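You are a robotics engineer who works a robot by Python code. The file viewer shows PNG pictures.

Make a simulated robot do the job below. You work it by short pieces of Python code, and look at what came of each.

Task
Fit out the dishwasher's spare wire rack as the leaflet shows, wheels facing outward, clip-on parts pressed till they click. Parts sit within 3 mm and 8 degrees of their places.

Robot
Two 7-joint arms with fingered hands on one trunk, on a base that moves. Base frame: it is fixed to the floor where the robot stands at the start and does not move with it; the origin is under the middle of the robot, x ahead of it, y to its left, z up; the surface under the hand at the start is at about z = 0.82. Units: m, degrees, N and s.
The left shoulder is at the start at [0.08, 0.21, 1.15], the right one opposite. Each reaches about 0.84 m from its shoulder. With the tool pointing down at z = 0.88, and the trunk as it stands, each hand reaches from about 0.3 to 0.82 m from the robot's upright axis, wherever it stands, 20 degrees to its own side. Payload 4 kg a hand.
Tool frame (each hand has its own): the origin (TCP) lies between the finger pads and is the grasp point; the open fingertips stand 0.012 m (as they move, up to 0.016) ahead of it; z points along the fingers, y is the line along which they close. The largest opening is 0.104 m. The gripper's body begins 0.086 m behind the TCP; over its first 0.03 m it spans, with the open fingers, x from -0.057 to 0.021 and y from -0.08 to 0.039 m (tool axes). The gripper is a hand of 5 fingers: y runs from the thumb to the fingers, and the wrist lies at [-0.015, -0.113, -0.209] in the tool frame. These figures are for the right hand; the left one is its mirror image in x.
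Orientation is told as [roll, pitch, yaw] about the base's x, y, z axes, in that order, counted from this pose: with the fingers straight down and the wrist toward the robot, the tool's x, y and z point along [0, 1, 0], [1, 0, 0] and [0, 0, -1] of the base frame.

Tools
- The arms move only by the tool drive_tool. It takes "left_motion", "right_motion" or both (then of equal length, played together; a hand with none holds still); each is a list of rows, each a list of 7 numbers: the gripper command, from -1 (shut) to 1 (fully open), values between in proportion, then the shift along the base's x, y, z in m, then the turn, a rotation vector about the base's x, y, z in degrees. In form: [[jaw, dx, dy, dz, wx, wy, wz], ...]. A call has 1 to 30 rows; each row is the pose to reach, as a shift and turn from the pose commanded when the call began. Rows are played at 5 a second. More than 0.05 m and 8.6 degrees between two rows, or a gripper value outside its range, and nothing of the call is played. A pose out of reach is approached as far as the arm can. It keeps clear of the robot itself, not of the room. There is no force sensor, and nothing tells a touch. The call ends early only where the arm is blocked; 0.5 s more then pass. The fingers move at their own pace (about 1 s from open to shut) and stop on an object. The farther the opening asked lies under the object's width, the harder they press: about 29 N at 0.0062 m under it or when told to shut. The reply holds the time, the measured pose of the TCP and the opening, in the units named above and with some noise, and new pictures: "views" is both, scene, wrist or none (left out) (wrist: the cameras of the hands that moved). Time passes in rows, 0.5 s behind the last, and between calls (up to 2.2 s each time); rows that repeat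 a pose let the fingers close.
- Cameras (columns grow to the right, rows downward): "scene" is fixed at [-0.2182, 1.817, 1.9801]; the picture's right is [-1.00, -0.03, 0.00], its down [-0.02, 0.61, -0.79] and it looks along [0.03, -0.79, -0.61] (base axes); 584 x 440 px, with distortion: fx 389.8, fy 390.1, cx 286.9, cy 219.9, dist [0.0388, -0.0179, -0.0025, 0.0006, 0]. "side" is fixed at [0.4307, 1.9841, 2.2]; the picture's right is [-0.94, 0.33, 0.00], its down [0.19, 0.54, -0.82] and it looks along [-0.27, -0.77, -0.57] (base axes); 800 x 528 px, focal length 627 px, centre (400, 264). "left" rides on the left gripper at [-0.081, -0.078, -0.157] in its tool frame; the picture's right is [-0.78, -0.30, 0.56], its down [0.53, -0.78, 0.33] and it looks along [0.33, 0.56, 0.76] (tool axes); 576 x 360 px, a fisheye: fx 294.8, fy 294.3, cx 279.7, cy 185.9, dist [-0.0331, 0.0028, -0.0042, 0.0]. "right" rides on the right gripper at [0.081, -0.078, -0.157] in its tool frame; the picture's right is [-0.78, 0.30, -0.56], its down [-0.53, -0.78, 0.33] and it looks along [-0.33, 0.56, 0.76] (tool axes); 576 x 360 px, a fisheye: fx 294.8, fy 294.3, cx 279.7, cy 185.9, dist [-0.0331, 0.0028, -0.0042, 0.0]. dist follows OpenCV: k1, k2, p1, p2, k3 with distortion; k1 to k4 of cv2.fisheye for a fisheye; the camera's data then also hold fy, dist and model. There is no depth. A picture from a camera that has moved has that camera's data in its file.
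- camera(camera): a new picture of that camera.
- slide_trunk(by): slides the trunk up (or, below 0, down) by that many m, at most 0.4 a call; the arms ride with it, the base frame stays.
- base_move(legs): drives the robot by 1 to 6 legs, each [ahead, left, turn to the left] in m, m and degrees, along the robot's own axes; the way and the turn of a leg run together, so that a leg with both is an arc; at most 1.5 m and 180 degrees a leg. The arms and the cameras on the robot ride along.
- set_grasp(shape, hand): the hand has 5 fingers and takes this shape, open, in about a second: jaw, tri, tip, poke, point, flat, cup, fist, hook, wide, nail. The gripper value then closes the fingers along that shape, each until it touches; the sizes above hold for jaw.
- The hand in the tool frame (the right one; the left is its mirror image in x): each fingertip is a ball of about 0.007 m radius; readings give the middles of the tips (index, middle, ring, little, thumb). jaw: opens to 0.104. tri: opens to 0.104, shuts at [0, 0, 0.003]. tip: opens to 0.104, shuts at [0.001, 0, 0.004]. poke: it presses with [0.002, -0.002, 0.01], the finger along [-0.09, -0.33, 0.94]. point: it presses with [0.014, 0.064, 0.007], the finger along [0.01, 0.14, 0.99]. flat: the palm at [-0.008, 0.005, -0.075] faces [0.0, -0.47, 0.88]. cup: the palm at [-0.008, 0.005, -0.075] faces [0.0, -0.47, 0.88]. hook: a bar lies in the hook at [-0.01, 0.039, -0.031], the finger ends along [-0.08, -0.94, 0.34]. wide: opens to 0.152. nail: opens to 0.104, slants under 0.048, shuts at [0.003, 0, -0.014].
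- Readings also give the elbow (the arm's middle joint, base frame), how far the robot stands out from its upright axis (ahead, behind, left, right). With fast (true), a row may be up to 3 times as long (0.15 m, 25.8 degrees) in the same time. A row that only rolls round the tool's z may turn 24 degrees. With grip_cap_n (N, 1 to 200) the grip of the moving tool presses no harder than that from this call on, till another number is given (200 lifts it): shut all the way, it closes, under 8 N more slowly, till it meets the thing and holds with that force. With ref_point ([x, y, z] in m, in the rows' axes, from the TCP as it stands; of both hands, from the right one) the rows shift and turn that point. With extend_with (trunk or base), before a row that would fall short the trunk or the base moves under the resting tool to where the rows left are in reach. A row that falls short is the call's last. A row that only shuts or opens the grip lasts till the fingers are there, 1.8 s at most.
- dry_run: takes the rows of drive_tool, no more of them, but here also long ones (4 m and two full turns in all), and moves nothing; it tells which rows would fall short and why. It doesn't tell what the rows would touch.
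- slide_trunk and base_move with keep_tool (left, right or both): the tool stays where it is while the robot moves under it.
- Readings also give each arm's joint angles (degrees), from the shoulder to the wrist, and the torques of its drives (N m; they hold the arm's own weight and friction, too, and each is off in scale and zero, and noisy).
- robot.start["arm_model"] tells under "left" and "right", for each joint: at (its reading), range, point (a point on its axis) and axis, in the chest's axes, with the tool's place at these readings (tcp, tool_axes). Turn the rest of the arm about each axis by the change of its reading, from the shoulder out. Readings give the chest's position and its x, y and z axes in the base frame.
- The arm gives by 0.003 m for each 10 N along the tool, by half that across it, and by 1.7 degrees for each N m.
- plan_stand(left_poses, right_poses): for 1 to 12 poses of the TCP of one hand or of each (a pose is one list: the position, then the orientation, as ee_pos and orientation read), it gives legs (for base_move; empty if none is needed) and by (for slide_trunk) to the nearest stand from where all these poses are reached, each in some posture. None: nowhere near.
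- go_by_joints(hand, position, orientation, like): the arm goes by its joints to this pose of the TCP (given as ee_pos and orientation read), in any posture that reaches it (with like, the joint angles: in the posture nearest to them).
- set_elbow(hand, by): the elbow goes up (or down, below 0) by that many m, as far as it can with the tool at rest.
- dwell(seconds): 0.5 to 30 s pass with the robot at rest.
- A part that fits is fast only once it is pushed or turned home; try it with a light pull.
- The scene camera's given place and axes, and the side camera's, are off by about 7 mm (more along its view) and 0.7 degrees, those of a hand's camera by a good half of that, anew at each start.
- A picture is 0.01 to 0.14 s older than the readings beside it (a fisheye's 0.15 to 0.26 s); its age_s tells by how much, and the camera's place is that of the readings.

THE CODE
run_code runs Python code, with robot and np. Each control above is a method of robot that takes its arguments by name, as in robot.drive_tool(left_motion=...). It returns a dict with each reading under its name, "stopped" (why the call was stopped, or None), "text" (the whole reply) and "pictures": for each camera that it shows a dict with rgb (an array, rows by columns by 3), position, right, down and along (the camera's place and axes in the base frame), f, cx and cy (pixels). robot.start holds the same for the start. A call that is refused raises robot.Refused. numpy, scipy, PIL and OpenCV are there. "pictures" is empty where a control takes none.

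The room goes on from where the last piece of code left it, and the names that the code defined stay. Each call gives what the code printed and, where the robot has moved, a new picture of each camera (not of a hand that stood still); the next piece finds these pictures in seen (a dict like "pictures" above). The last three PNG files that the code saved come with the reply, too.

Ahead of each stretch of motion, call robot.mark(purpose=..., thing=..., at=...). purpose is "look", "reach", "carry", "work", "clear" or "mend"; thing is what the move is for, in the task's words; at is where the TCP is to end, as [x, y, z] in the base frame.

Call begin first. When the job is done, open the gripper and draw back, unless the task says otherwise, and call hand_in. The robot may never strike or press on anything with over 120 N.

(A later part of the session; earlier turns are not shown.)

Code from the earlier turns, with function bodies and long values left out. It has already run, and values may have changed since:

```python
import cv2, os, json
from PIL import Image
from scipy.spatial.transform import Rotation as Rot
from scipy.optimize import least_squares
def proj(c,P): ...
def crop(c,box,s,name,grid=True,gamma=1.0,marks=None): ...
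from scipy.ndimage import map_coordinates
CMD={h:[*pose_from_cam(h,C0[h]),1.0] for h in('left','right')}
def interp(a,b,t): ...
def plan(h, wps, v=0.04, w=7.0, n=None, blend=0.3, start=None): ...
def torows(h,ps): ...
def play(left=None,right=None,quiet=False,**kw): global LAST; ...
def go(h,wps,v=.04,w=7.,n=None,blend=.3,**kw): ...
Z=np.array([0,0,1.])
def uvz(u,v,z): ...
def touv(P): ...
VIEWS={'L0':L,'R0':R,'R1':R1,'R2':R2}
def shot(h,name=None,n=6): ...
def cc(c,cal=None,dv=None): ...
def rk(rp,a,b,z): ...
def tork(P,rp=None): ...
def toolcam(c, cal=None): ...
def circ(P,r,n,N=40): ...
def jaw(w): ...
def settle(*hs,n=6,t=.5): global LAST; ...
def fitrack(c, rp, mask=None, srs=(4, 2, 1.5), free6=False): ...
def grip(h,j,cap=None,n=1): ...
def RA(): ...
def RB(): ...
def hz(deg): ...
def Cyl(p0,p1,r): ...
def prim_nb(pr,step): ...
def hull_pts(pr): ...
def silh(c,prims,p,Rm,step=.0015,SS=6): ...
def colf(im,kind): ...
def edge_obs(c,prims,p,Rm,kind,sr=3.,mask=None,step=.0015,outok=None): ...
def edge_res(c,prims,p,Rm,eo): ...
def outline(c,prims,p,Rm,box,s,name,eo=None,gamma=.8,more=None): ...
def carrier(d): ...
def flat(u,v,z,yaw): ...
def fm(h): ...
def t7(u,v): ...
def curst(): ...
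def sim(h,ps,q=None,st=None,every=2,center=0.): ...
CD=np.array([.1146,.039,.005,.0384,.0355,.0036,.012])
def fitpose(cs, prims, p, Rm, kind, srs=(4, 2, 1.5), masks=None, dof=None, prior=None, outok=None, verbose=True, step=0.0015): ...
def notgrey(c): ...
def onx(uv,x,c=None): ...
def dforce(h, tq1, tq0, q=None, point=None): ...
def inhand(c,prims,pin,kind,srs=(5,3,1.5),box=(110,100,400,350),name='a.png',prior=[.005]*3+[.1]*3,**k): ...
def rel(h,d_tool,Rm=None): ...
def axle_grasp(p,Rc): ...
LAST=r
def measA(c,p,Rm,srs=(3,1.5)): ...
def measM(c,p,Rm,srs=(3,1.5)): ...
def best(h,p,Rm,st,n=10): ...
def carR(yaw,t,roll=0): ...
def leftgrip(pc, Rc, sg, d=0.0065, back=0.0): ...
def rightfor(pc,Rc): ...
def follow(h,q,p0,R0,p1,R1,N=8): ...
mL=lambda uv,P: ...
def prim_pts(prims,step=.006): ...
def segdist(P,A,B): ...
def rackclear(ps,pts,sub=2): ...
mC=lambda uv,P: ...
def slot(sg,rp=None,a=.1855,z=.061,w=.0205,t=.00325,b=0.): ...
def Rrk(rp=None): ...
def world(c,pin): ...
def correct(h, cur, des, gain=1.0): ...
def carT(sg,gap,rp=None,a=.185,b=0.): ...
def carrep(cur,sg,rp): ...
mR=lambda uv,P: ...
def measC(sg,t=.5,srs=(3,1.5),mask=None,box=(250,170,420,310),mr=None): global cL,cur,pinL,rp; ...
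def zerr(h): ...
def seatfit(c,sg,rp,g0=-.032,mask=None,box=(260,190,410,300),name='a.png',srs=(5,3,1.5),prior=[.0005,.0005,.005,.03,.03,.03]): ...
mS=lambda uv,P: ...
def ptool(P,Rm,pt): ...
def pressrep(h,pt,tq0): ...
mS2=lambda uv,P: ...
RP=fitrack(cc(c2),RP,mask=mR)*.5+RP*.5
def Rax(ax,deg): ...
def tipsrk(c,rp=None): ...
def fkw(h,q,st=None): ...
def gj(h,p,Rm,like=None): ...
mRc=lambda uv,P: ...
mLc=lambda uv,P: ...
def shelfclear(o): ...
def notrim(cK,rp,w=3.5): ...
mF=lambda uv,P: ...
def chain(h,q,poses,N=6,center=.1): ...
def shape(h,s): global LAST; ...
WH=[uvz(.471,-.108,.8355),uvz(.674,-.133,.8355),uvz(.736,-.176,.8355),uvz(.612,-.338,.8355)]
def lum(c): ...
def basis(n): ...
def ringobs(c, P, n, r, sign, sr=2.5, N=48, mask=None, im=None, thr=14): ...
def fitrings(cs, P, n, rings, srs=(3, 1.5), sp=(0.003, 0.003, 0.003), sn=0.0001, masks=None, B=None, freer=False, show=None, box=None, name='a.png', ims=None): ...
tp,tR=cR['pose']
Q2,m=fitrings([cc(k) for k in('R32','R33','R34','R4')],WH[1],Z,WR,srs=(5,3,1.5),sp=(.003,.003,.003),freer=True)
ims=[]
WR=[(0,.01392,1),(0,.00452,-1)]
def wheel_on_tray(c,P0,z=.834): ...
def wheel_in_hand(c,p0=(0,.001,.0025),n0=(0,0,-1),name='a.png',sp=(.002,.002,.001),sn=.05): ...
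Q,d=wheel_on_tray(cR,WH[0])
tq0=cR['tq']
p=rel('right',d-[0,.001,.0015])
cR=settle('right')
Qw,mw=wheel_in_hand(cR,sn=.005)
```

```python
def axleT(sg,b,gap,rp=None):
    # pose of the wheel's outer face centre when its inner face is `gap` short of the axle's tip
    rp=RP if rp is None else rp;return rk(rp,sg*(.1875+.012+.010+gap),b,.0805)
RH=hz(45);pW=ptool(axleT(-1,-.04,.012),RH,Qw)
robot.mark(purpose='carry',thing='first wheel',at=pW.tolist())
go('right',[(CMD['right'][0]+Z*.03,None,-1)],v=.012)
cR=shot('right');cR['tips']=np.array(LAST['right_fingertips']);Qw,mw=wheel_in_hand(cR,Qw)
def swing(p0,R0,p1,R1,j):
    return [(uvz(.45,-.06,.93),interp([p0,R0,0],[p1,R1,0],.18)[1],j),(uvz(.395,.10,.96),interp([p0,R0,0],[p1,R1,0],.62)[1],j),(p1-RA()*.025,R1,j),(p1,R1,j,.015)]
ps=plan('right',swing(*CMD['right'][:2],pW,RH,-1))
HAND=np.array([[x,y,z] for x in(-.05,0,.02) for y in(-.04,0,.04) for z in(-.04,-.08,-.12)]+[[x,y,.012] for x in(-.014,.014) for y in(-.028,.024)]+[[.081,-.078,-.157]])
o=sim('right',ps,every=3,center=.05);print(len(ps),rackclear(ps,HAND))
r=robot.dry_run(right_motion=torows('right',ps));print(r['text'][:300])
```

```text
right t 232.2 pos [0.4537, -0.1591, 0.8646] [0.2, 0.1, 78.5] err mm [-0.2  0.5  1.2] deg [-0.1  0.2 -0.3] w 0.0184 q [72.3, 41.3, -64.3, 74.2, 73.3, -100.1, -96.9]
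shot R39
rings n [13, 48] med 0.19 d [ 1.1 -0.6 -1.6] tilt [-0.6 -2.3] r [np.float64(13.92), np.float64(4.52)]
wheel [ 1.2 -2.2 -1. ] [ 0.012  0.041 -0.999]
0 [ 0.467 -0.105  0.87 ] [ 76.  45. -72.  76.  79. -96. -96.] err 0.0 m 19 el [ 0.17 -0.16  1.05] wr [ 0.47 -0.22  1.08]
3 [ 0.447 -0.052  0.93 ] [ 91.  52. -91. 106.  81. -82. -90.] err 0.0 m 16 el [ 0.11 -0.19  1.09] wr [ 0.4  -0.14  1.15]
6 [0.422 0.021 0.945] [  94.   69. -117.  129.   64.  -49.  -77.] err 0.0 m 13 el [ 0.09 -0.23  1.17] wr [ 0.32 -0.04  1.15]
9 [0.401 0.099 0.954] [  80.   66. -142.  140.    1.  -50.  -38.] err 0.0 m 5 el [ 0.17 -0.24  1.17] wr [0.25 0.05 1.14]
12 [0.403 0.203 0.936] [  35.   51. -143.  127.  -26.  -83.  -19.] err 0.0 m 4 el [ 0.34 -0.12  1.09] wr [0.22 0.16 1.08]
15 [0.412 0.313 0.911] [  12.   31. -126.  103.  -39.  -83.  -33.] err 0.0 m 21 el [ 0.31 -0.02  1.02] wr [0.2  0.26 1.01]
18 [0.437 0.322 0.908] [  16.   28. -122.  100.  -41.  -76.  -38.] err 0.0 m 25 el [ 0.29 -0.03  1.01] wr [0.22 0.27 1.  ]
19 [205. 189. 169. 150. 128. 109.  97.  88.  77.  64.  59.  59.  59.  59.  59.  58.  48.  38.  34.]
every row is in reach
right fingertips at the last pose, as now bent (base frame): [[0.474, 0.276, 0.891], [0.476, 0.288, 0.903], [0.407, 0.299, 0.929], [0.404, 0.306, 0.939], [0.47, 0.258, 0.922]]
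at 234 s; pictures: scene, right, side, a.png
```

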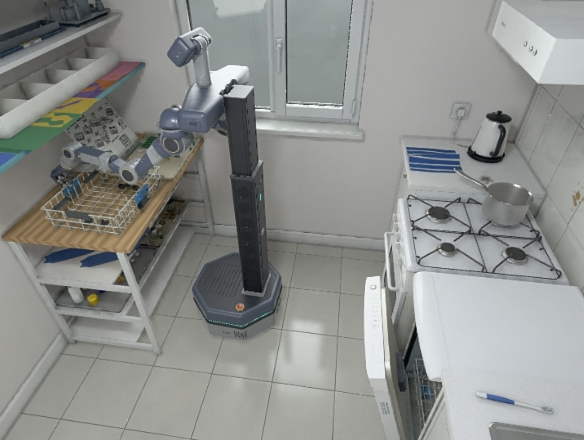

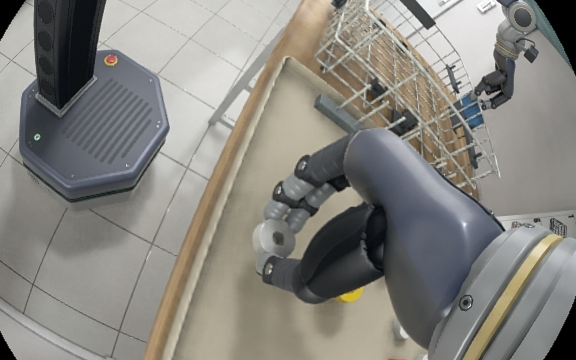

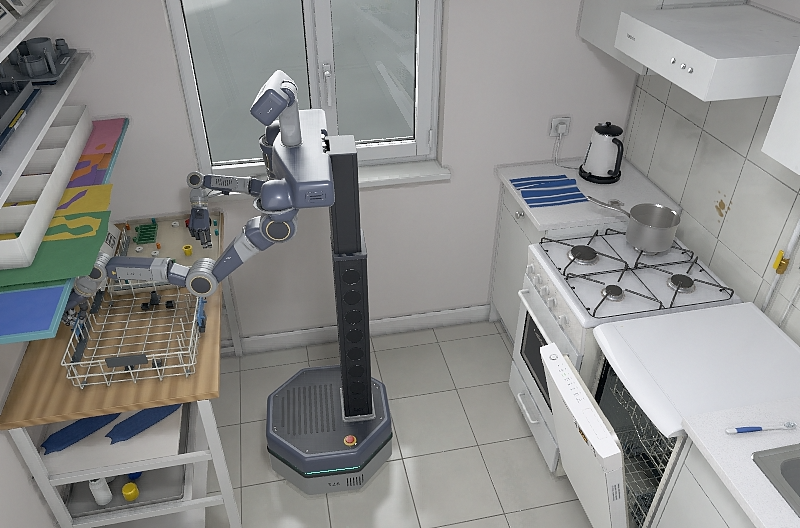

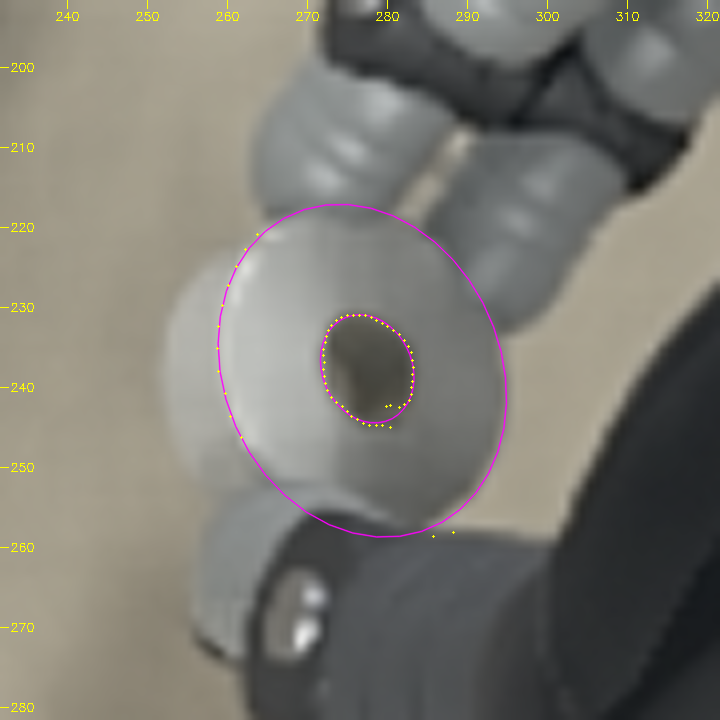

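```python
def wheel_in_hand(c,p0=(0,-.0015,.001),n0=(0,0,-1),name='a.png',sn=.03,sp=(.0003,.002,.002)):
    ct=toolcam(c);tips=c['tips'][[0,1,4]]
    def msk(uv):
        ok=np.ones(len(uv),bool)
        for t,rr in zip(tips,(9,9,19)): ok&=np.linalg.norm(uv-proj(ct,t),axis=1)>rr
        return ok
    Q,m=fitrings([ct],p0,n0,[(0,.01392,0),(0,.00452,0)],srs=(3,2,1.5),sp=sp,sn=sn,masks=[msk],show=0,name=name);print('wheel',(Q*1e3).round(1),m.round(3));return Q,m
Qw=np.array([.0002,-.0016,.001]);pW=ptool(axleT(-1,-.04,.012),RH,Qw)
def swing(p0,R0,p1,R1,j):
    return [(uvz(.47,-.05,.94),interp([p0,R0,0],[p1,R1,0],.18)[1],j),(uvz(.44,.11,.985),interp([p0,R0,0],[p1,R1,0],.6)[1],j),(p1-RA()*.012+Z*.01-RB()*.02,R1,j),(p1,R1,j,.012)]
ps=plan('right',swing(*CMD['right'][:2],pW,RH,-1));print(len(ps),rackclear(ps,HAND))
r=robot.dry_run(right_motion=torows('right',ps));print(r['text'][:100])
if 'every row' in r['text']:
    play(right=ps)
    cR=settle('right');Qw,mw=wheel_in_hand(cR,Qw)
    pc,Rc=carT(-1,-.0355);outline(cc(cR),[carrier(CD)[i] for i in(0,2,3)],pc,Rc,(180,120,380,340),5,'b.png');
```

```text
19 [204. 185. 162. 143. 122. 104.  84.  65.  51.  41.  36.  34.  33.  35.  40.  44.  40.  36.  35.]
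every row is in reach
right fingertips at the last pose, as now bent (base frame): [[0.473, 0.276, 0
right t 240.8 pos [0.4672, 0.2726, 0.9085] [-90.0, 45.1, 80.2] err mm [-1.5 -0.3  0.2] deg [-0.1  0.   0. ] w 0.0189 q [33.0, 18.5, -128.2, 100.1, -49.2, -68.6, -47.5]
shot R40
  right act-cmd [-0.3  1.2 -0.1] [-0.11  0.    0.07] read-cmd [-1.9 -0.8 -0.4] w 0.0183 tips [[9.3, 14.8, 3.1], [-9.2, 15.0, 3.9], [0.3, -19.4, 2.8]]
rings n [25, 48] med 0.27 d [-0.   0.3 -0.4] tilt [-4.1 -4.7] r [np.float64(13.92), np.float64(4.52)]
wheel [ 0.2 -1.3  0.6] [-0.019  0.106 -0.994]
at 242 s; pictures: scene, right, side, a.png, b.png
```

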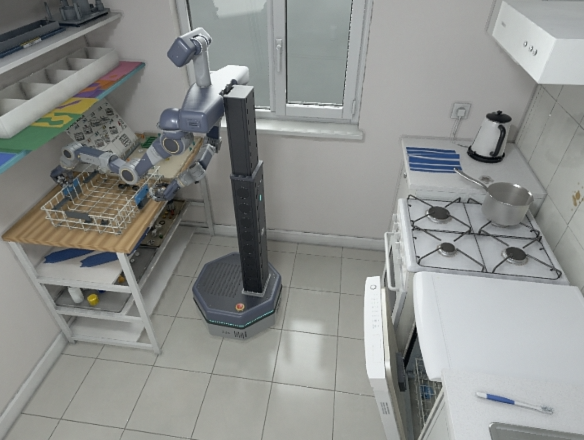

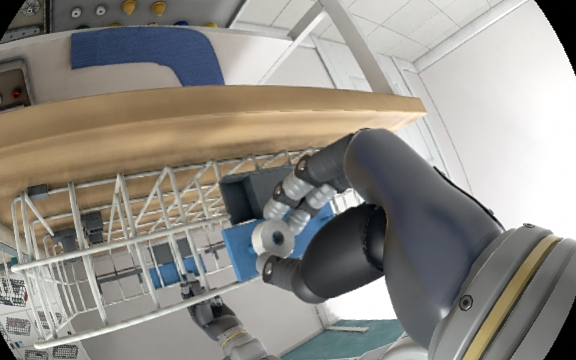

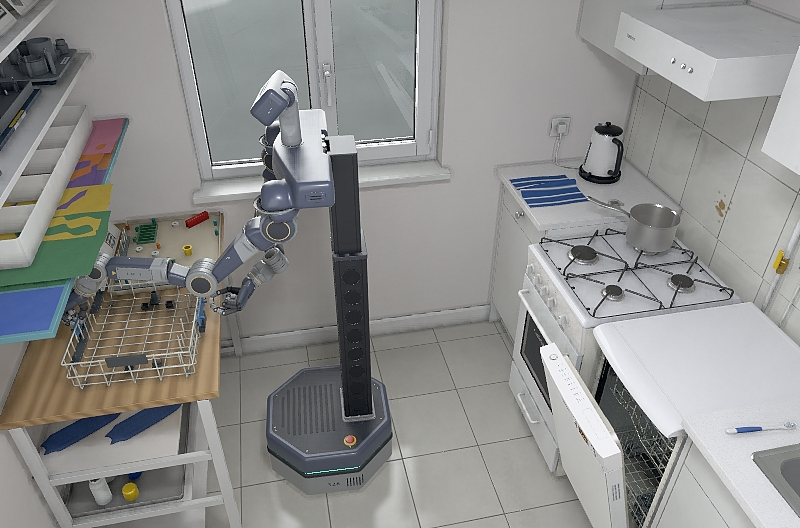

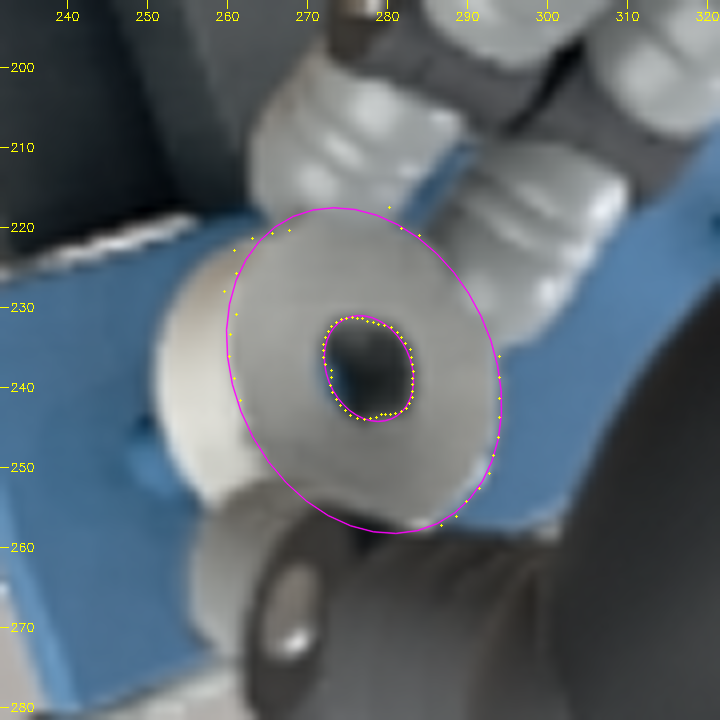

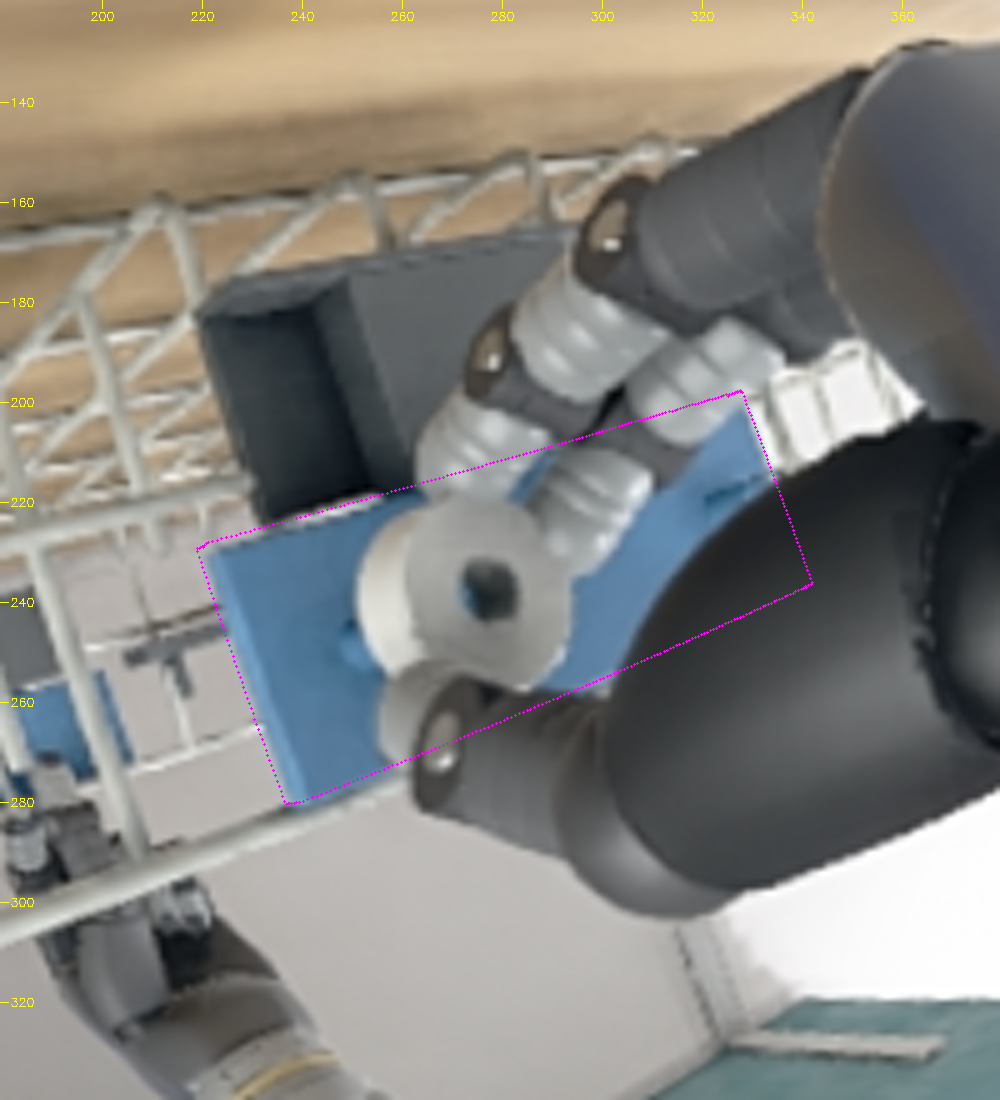

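```python
def wheel_in_hand(c,p0=(0,-.0015,.001),n0=(0,0,-1),name='a.png',sn=.1,sp=(.0004,.002,.002)):
    ct=toolcam(c);tips=c['tips'][[0,1,4]];P=np.array(p0,float);n=np.array(n0,float);n/=np.linalg.norm(n);a,b=basis(n);x=np.zeros(5)
    def msk(uv):
        ok=np.ones(len(uv),bool)
        for t,rr in zip(tips,(10,10,19)): ok&=np.linalg.norm(uv-proj(ct,t),axis=1)>rr
        return ok
    def st(x): m=n+a*x[3]+b*x[4];return P+x[:3],m/np.linalg.norm(m)
    rings=[(0,.01392),(0,.00452),(-.010,.0140)]
    def res(x,O):
        Q,m=st(x);out=[]
        for (off,r),o in zip(rings,O):
            if len(o)==0:continue
            rad=o[:,:3]-np.outer(o[:,:3]@m,m);rad/=np.linalg.norm(rad,axis=1,keepdims=True);out.append(((proj(ct,Q+m*off+r*rad)-o[:,3:5])*o[:,5:7]).sum(1)/.35)
        return np.concatenate(out+[x/np.r_[sp,sn,sn]])
    for sr in(3,2,1.2):
        Q,m=st(x);O=[ringobs(ct,Q+m*off,m,r,0,sr,N=64 if r>.01 else 32,mask=msk,thr=10) for off,r in rings]
        v=ct['position']-Q;v/=np.linalg.norm(v);O[2]=O[2][O[2][:,:3]@v>.15]
        r=least_squares(res,x,args=(O,),loss='cauchy',x_scale=.001);x=r.x
    Q,m=st(x);sd=np.sqrt(np.diag(np.linalg.inv(r.jac.T@r.jac)))
    u=proj(ct,Q).astype(int);box=(u[0]-40,u[1]-35,u[0]+35,u[1]+35);s=9;o=crop(ct,box,s,name,gamma=.9,marks=[circ(Q+m*off,r_,m) for off,r_ in rings])
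    for ob in O:
        for q in (ob[:,3:5]-np.array(box[:2])+.5)*s-.5: cv2.circle(o,(int(round(q[0])),int(round(q[1]))),1,(255,255,0),-1)
    Image.fromarray(o).save(name);print('wheel',[len(o) for o in O],'med %.2f'%(np.median(np.abs(r.fun[:-5]))*.35),(Q*1e3).round(1),m.round(3),'sd',(sd*1e3).round(1));return Q,m
wheel_in_hand(VIEWS['R39'],Qw,name='c.png')
Qw,mw=wheel_in_hand(cR,Qw)
mRr=lambda uv,P:(uv[:,0]<215)
rp=fitrack(cc(cR),RP,mask=mRr)
cur=seatfit(cR,-1,rp,g0=-.0355,mask=lambda uv,P:(uv[:,0]<254)|((uv[:,0]>325)&(uv[:,1]<213))|((uv[:,0]>286)&(uv[:,0]<299)&(uv[:,1]>250)),box=(200,180,350,300),name='b.png',srs=(3,1.5),prior=[.0006,.001,.002,.01,.02,.02])
for b in(-.04,.04): print((tork(cur[0]+cur[1]@[-b*np.sign(cur[1][:,0]@RB())*-1,.0199,.012],rp)*1e3).round(1))
```

```text
wheel [29, 32, 14] med 0.13 [-0.4 -0.4  2.3] [ 0.049  0.012 -0.999] sd [ 0.3  0.3  0.6 10.6 21. ]
wheel [32, 32, 14] med 0.25 [ 0.7 -1.9 -0.5] [-0.033  0.114 -0.993] sd [ 0.3  0.3  0.7 13.2 22.7]
fitrack n 273 med 0.29 uvz [0.6609 0.3474 0.831 ] yaw -9.90 []
fit n [78] med 0.12 d mm [ 0.7 -0.3 -0.8] deg [ 0.  -0.4 -0.5] sd [ 0.62  0.39  0.21  4.7  12.93  4.71]
tongue tip (a,b,z) [-184.    -0.2   24.7] top [-184.5   -0.3   99.7] rot about a,b,z [ 0.1 -0.4 -0.5]
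[-199.2  -40.1   79.6]
[-198.5   39.9   79.7]
at 242 s; pictures: c.png, a.png, b.png
```

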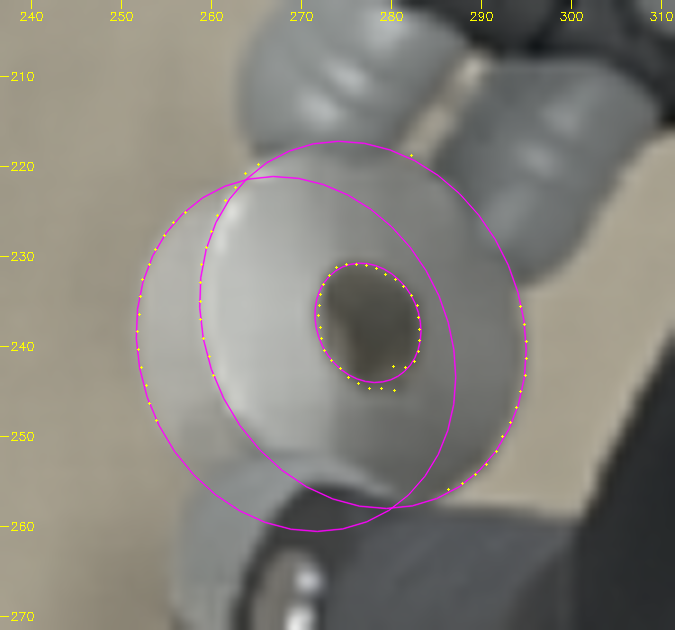

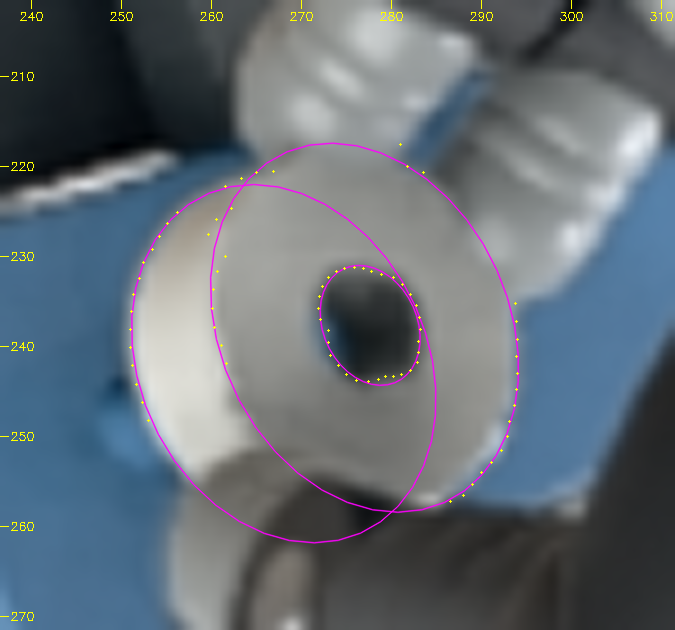

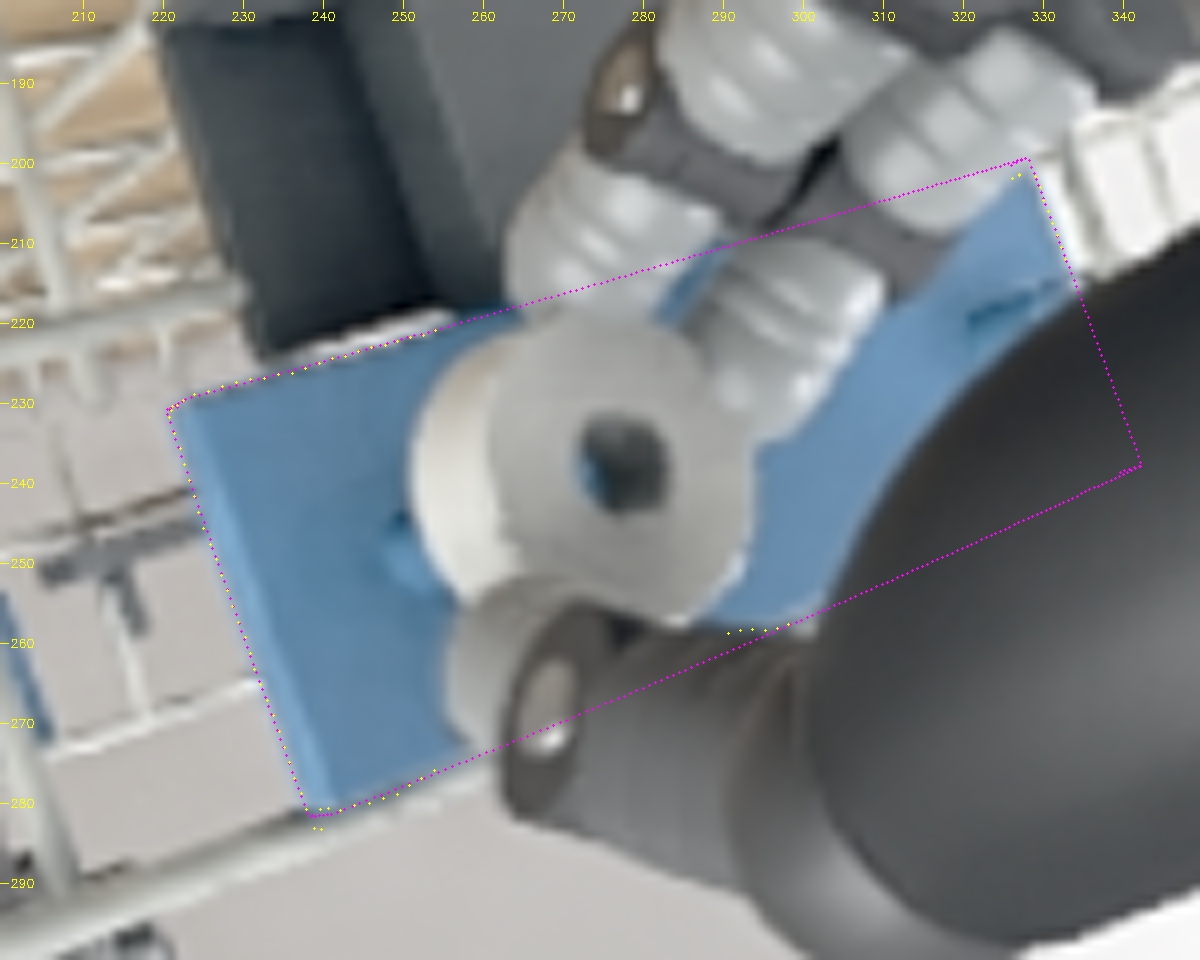

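```python
def align(h,c,pt,n,Pdes,Ndes,gain=1.):
    # tool command so that the tool-fixed point pt gets to Pdes and the tool-fixed direction n to Ndes (vision-relative)
    tp,tR=c['pose'];P=tp+tR@pt;N=tR@n;ax=np.cross(N,Ndes);s=np.linalg.norm(ax);dR=Rot.from_rotvec(ax/(s+1e-12)*np.arctan2(s,N@Ndes)*gain).as_matrix()
    return Pdes+dR@(CMD[h][0]-P),dR@CMD[h][1]
def axletip(cur,b): return cur[0]+cur[1]@[b*np.sign(cur[1][:,0]@RB()),.0199,.012]
def wheelrep(c,Qw,mw,T):
    tp,tR=c['pose'];P=tp+tR@(Qw-.010*mw);print('hole - tip (a,b,z)',((P-T)@Rrk()*1e3).round(1),'axis',((tR@mw)@Rrk()).round(3));return (P-T)@Rrk()
T=axletip(cur,-.04);wheelrep(cR,Qw,mw,T)
p,Rm=align('right',cR,Qw-.010*mw,mw,T-RA()*.003,-RA())
go('right',[(p,Rm,-1)],v=.006,w=3)
cR=settle('right');Qw,mw=wheel_in_hand(cR,Qw,mw,sn=.05)
rp=fitrack(cc(cR),RP,mask=mRr)
def mcar(c):
    ct=toolcam(c);Q=np.vstack([proj(ct,circ(Qw-mw*o,.014,mw)) for o in(0,.01)]);from scipy.spatial import cKDTree;Tt=cKDTree(Q)
    return lambda uv,P:((uv[:,0]<252)|((uv[:,0]>325)&(uv[:,1]<213)))&(Tt.query(uv)[0]>4)
cur=seatfit(cR,-1,rp,g0=-.036,mask=mcar(cR),box=(200,180,360,310),name='b.png',srs=(3,1.5),prior=[.0006,.001,.002,.01,.02,.02])
T=axletip(cur,-.04);e=wheelrep(cR,Qw,mw,T)
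```

```text
hole - tip (a,b,z) [-14.2  -1.4  -1. ] axis [-0.993  0.103 -0.058]
right t 245.3 pos [0.4775, 0.2716, 0.9088] [-85.0, 45.0, 89.6] err mm [-2.1  0.1 -1. ] deg [-0.3  0.2  0. ] w 0.0166 q [34.5, 25.1, -127.7, 104.3, -39.2, -62.6, -51.0]
shot R41
  right act-cmd [ 0.3 -0.2 -1.1] [-0.08  0.31  0.11] read-cmd [-2.1  0.1 -1. ] w 0.0166 tips [[9.3, 14.8, 3.1], [-9.2, 15.0, 3.9], [0.5, -18.8, 2.8]]
wheel [31, 32, 14] med 0.21 [ 0.6 -2.1 -0.5] [-0.047  0.08  -0.996] sd [ 0.3  0.3  0.6 12.9 19. ]
fitrack n 358 med 0.29 uvz [0.662  0.3454 0.8299] yaw -9.96 []
fit n [66] med 0.16 d mm [-0.2 -0.5  1.2] deg [ 1.2 -0.2 -0.5] sd [0.41 0.35 0.16 3.09 9.37 3.67]
tongue tip (a,b,z) [-185.1    0.2   26.2] top [-185.1   -1.4  101.2] rot about a,b,z [ 1.3  0.  -0.5]
hole - tip (a,b,z) [-2.5  1.4 -1. ] axis [-0.999 -0.015  0.04 ]
at 246 s; pictures: scene, right, side, a.png, b.png
```

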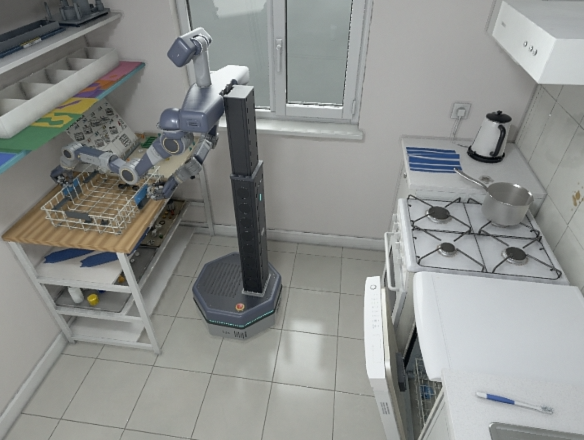

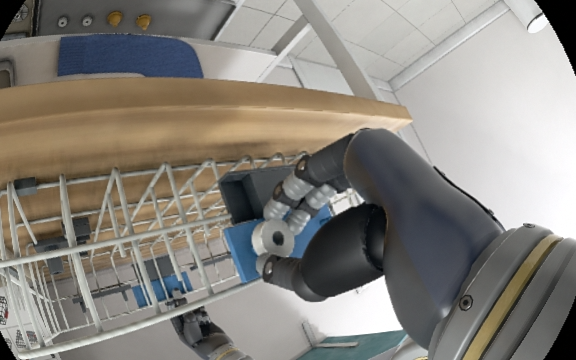

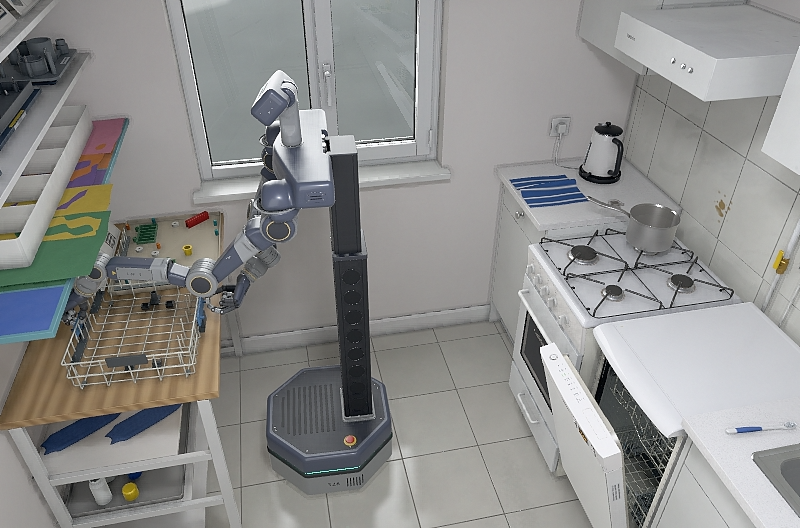

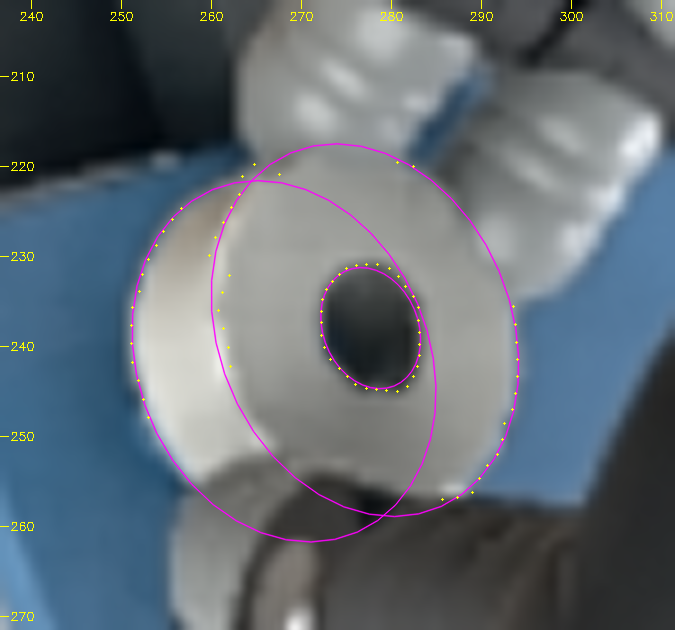

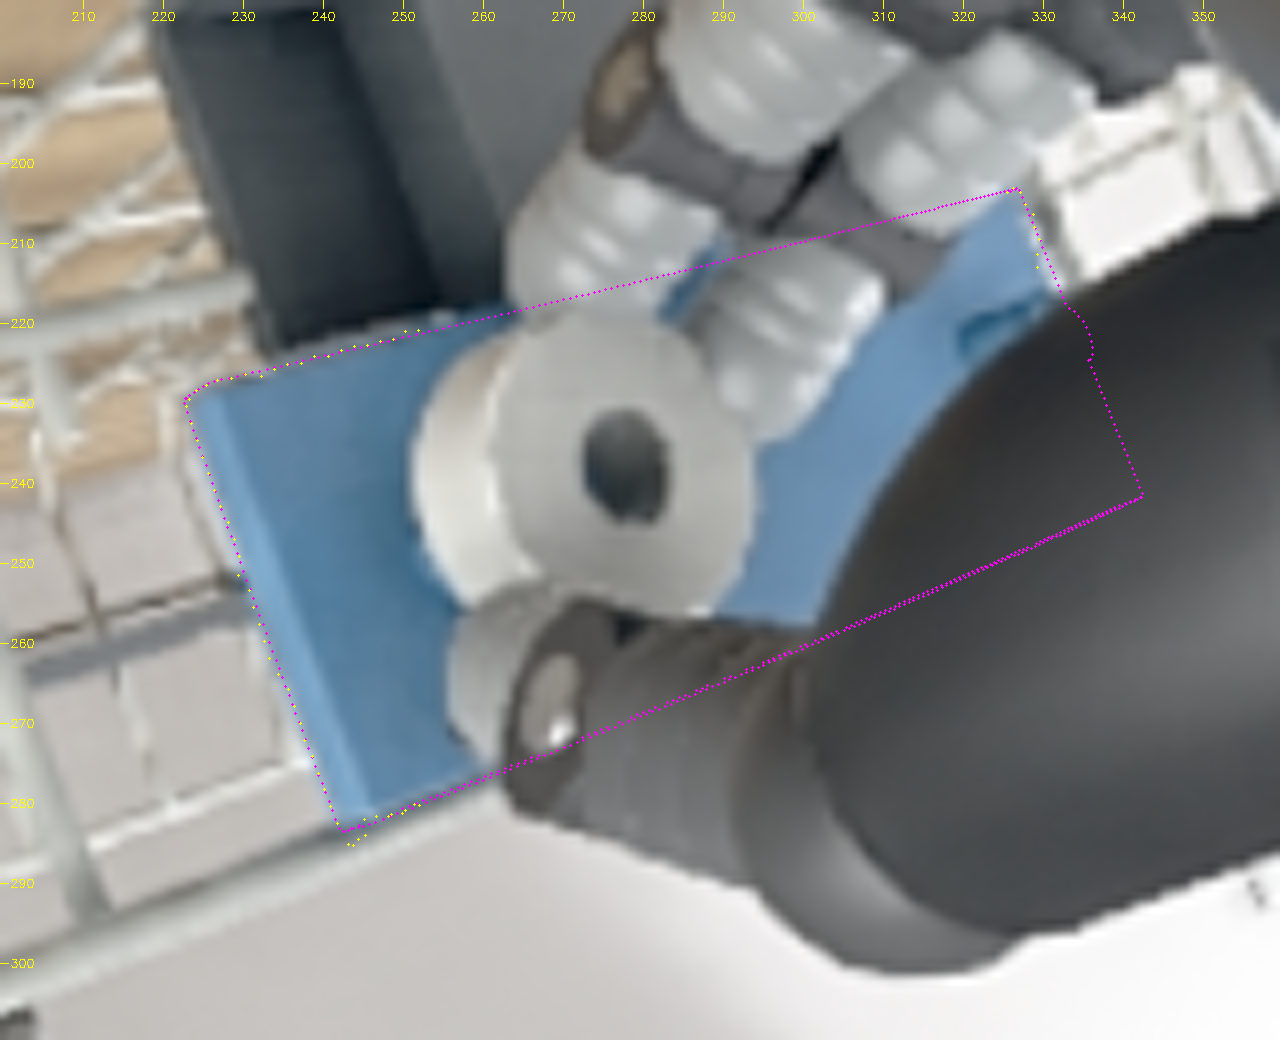

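```python
def frep(h,tq0): F=dforce(h,LAST[h+'_joint torques'],tq0)@Rrk();print('  F(a,b,z)',F.round(1),'err',(zerr(h)@Rrk()).round(1),'w',LAST[h+'_grip_width']);return F
tq0=cR['tq'];p=CMD['right'][0]-RB()*.0018+Z*.001;Rm=CMD['right'][1]
robot.mark(purpose='work',thing='first wheel',at=(p+RA()*.0135).tolist())
play(right=[[p+RA()*d,Rm,-1] for d in(0,0,.002,.004,.006)],quiet=True);F=frep('right',tq0)
cR=settle('right');Qw,mw=wheel_in_hand(cR,Qw,mw,sn=.05)
rp=fitrack(cc(cR),RP,mask=mRr);cur=seatfit(cR,-1,rp,g0=-.036,mask=mcar(cR),box=(200,180,360,310),name='b.png',srs=(3,1.5),prior=[.0006,.001,.002,.01,.02,.02])
T=axletip(cur,-.04);e=wheelrep(cR,Qw,mw,T)
```

```text
F(a,b,z) [ 3.7  1.9 -1.5] err [ 0.5 -0.4  0.1] w 0.0165
shot R42
  right act-cmd [ 1.6 -0.8  1. ] [-0.16  0.22 -0.02] read-cmd [ 1.  -0.7  0.4] w 0.0165 tips [[9.3, 14.8, 3.1], [-9.2, 15.0, 3.9], [0.5, -18.8, 2.8]]
wheel [31, 32, 15] med 0.18 [ 0.5 -2.   0. ] [-0.04   0.06  -0.997] sd [ 0.3  0.3  0.6 12.  17.7]
fitrack n 331 med 0.32 uvz [0.6614 0.3457 0.8319] yaw -9.93 []
fit n [60] med 0.10 d mm [ 0.  -0.4  1. ] deg [ 1.  -0.8 -0.6] sd [0.57 0.52 0.18 2.94 9.34 4.19]
tongue tip (a,b,z) [-184.5    0.3   26.1] top [-185.3   -1.3  101. ] rot about a,b,z [ 1.2 -0.6 -0.6]
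hole - tip (a,b,z) [ 6.1 -0.8  0.3] axis [-0.998 -0.032  0.047]
at 248 s; pictures: scene, right, side, a.png, b.png
```

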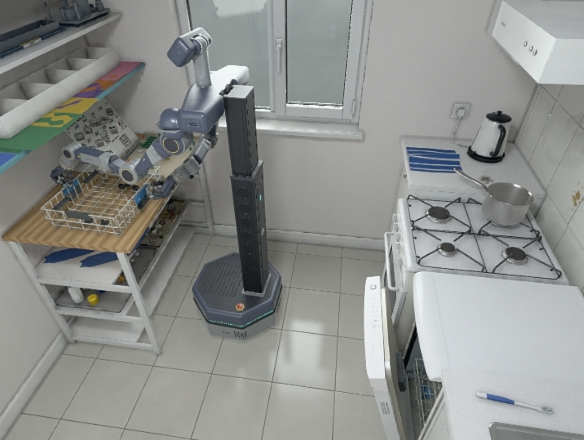

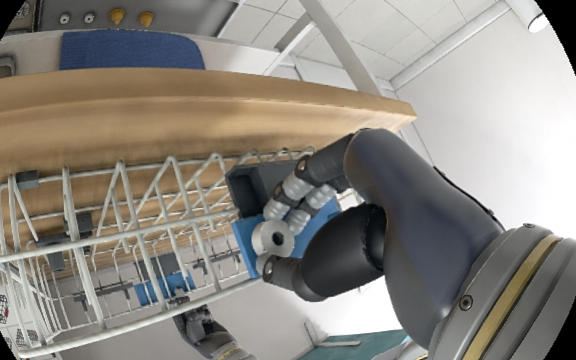

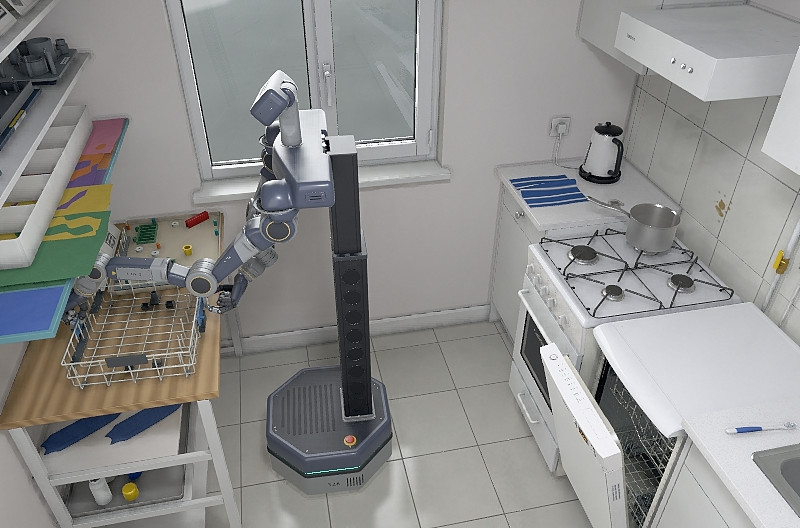

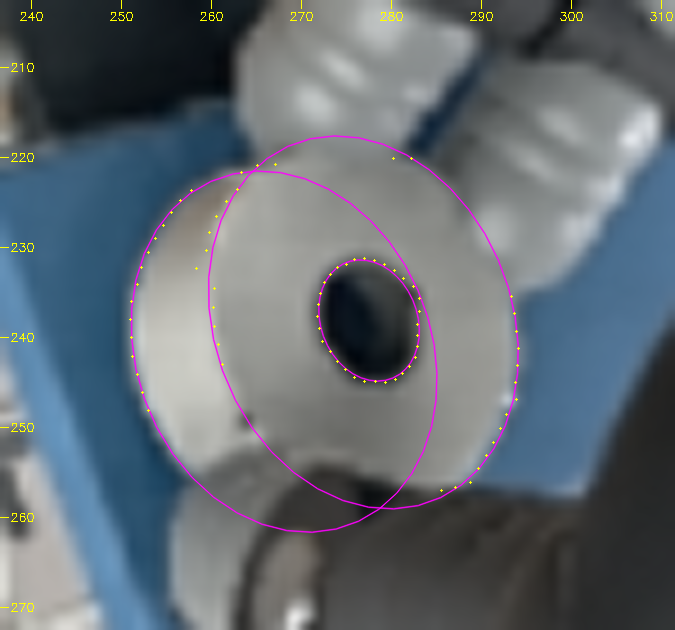

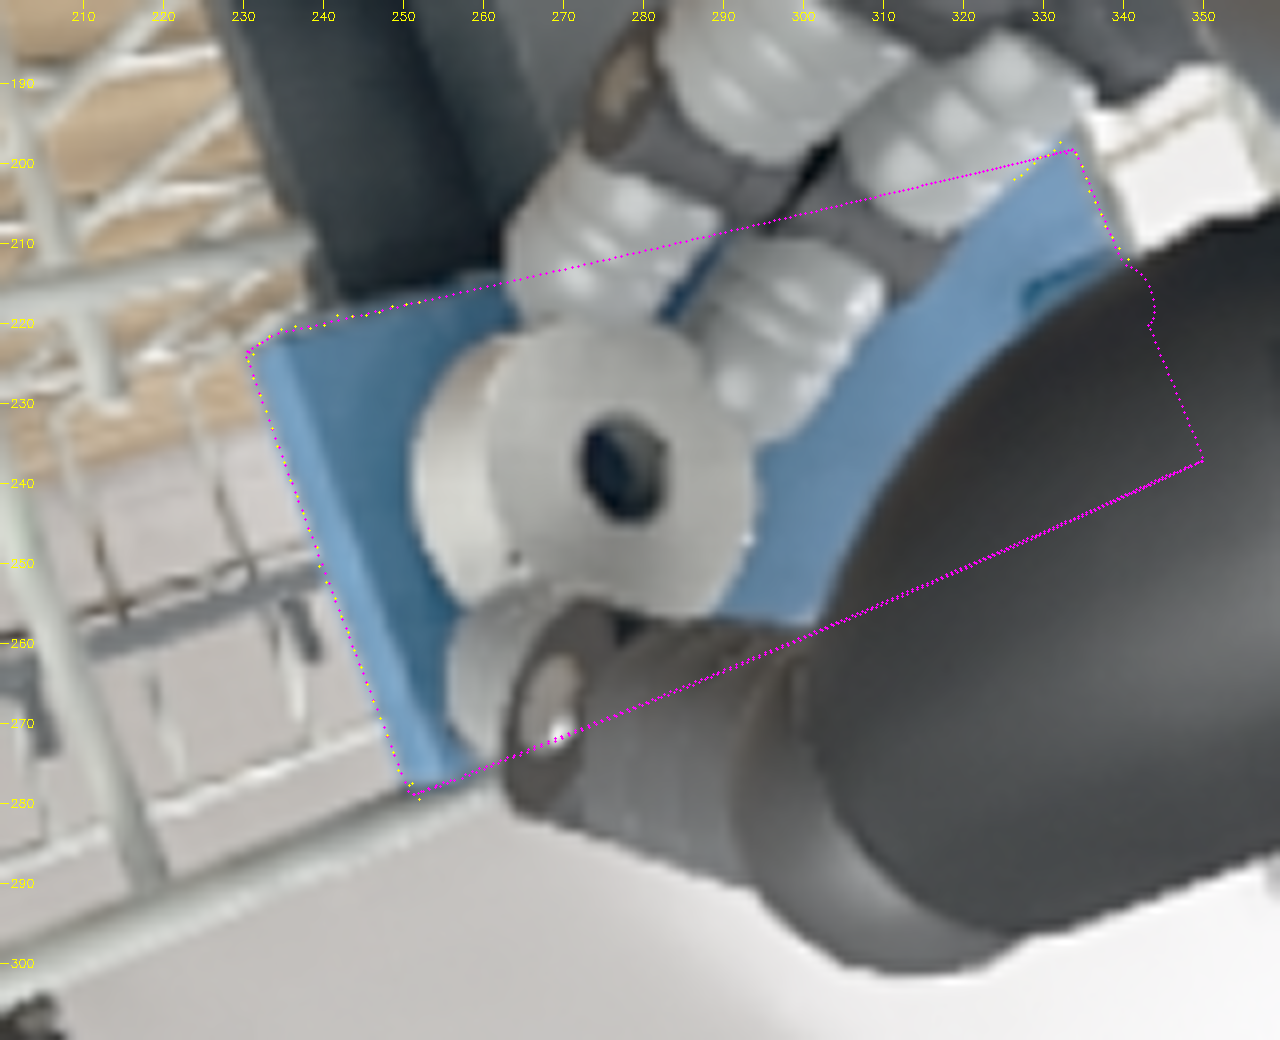

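```python
tq0=cR['tq'];p=CMD['right'][0]+RB()*.0004;ims=[]
for d in(.002,.004,.006,.009):
    play(right=[[p+RA()*d,Rm,-1]],quiet=True);F=frep('right',tq0);c=shot('right',n=3);ims.append(crop(c,(235,200,310,285),6,'x.png',gamma=.7))
    if F[0]<-16:break
Image.fromarray(np.hstack(ims)).save('cmp.png')
```

```text
F(a,b,z) [-0.8 -0.8  1.4] err [0.8 0.5 0.2] w 0.0169
shot R43
  F(a,b,z) [-2.7 -0.8  1.5] err [ 0.4 -0.7 -0.9] w 0.0174
shot R44
  F(a,b,z) [-4.8 -1.6  0.6] err [-1.  -0.4  0.3] w 0.018
shot R45
  F(a,b,z) [-10.1  -3.8   1.2] err [-3.8 -0.3  0.7] w 0.0182
shot R46
at 250 s; pictures: scene, right, side, x.png, cmp.png
```

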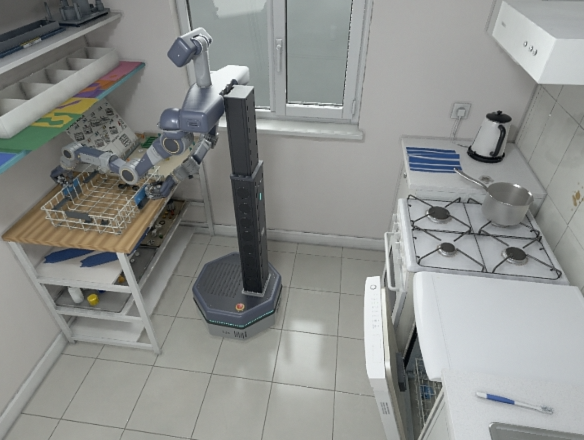

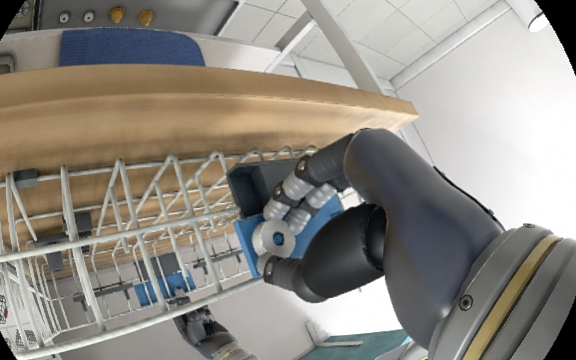

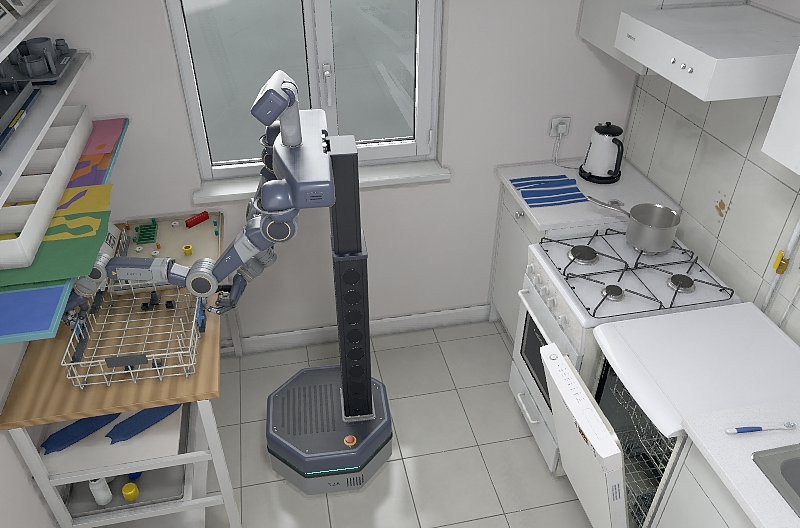

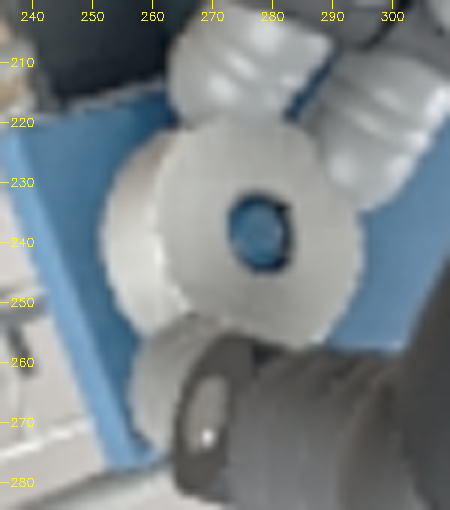

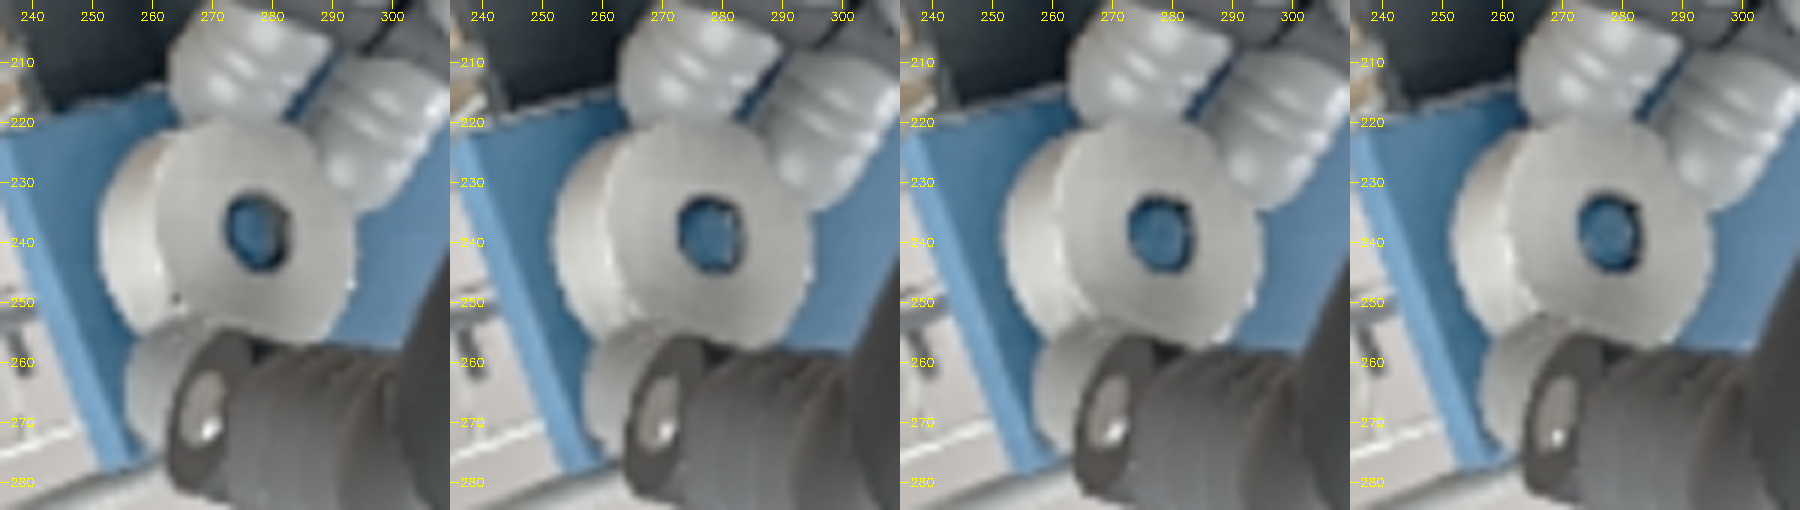

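```python
j=jaw(.028)
play(right=[[p+RA()*.004,Rm,-1],[p+RA()*.004,Rm,j],[p+RA()*.0005,Rm,j],[p+RA()*.0005,Rm,j]],quiet=True);grip('right',-1,14)
c=settle('right');tq0=c['tq'];ims=[crop(c,(235,200,310,285),5,'x.png',gamma=.7)]
for d in(.003,.006,.009,.012):
    play(right=[[p+RA()*d,Rm,-1]],quiet=True);F=frep('right',tq0);c=shot('right',n=3);ims.append(crop(c,(235,200,310,285),5,'x.png',gamma=.7))
    if F[0]<-16:break
Image.fromarray(np.hstack(ims)).save('cmp.png')
```

```text
right t 253.3 pos [0.4859, 0.2696, 0.9127] [-84.8, 44.9, 89.7] err mm [0.1 0.6 1.9] deg [-0.2  0.4 -0. ] w 0.0192 q [34.2, 25.8, -126.4, 104.5, -38.0, -61.9, -51.5]
shot R47
  right act-cmd [0.  1.  1.1] [-0.11  0.31  0.15] read-cmd [0.  0.4 2. ] w 0.0185 tips [[8.5, 13.4, 3.2], [-9.4, 15.2, 3.0], [-0.5, -16.7, 2.8]]
  F(a,b,z) [-2.4  0.7  0.2] err [-2.5  0.1  1.9] w 0.0185
shot R48
  F(a,b,z) [-7.9 -3.   2.7] err [-5.1  0.9  1.4] w 0.0183
shot R49
  F(a,b,z) [-11.9  -4.5   1.8] err [-7.6  2.4  1.2] w 0.0183
shot R50
  F(a,b,z) [-16.6  -3.7   1.6] err [-9.   1.4  0.3] w 0.0192
shot R51
at 258 s; pictures: scene, side, x.png, cmp.png
```

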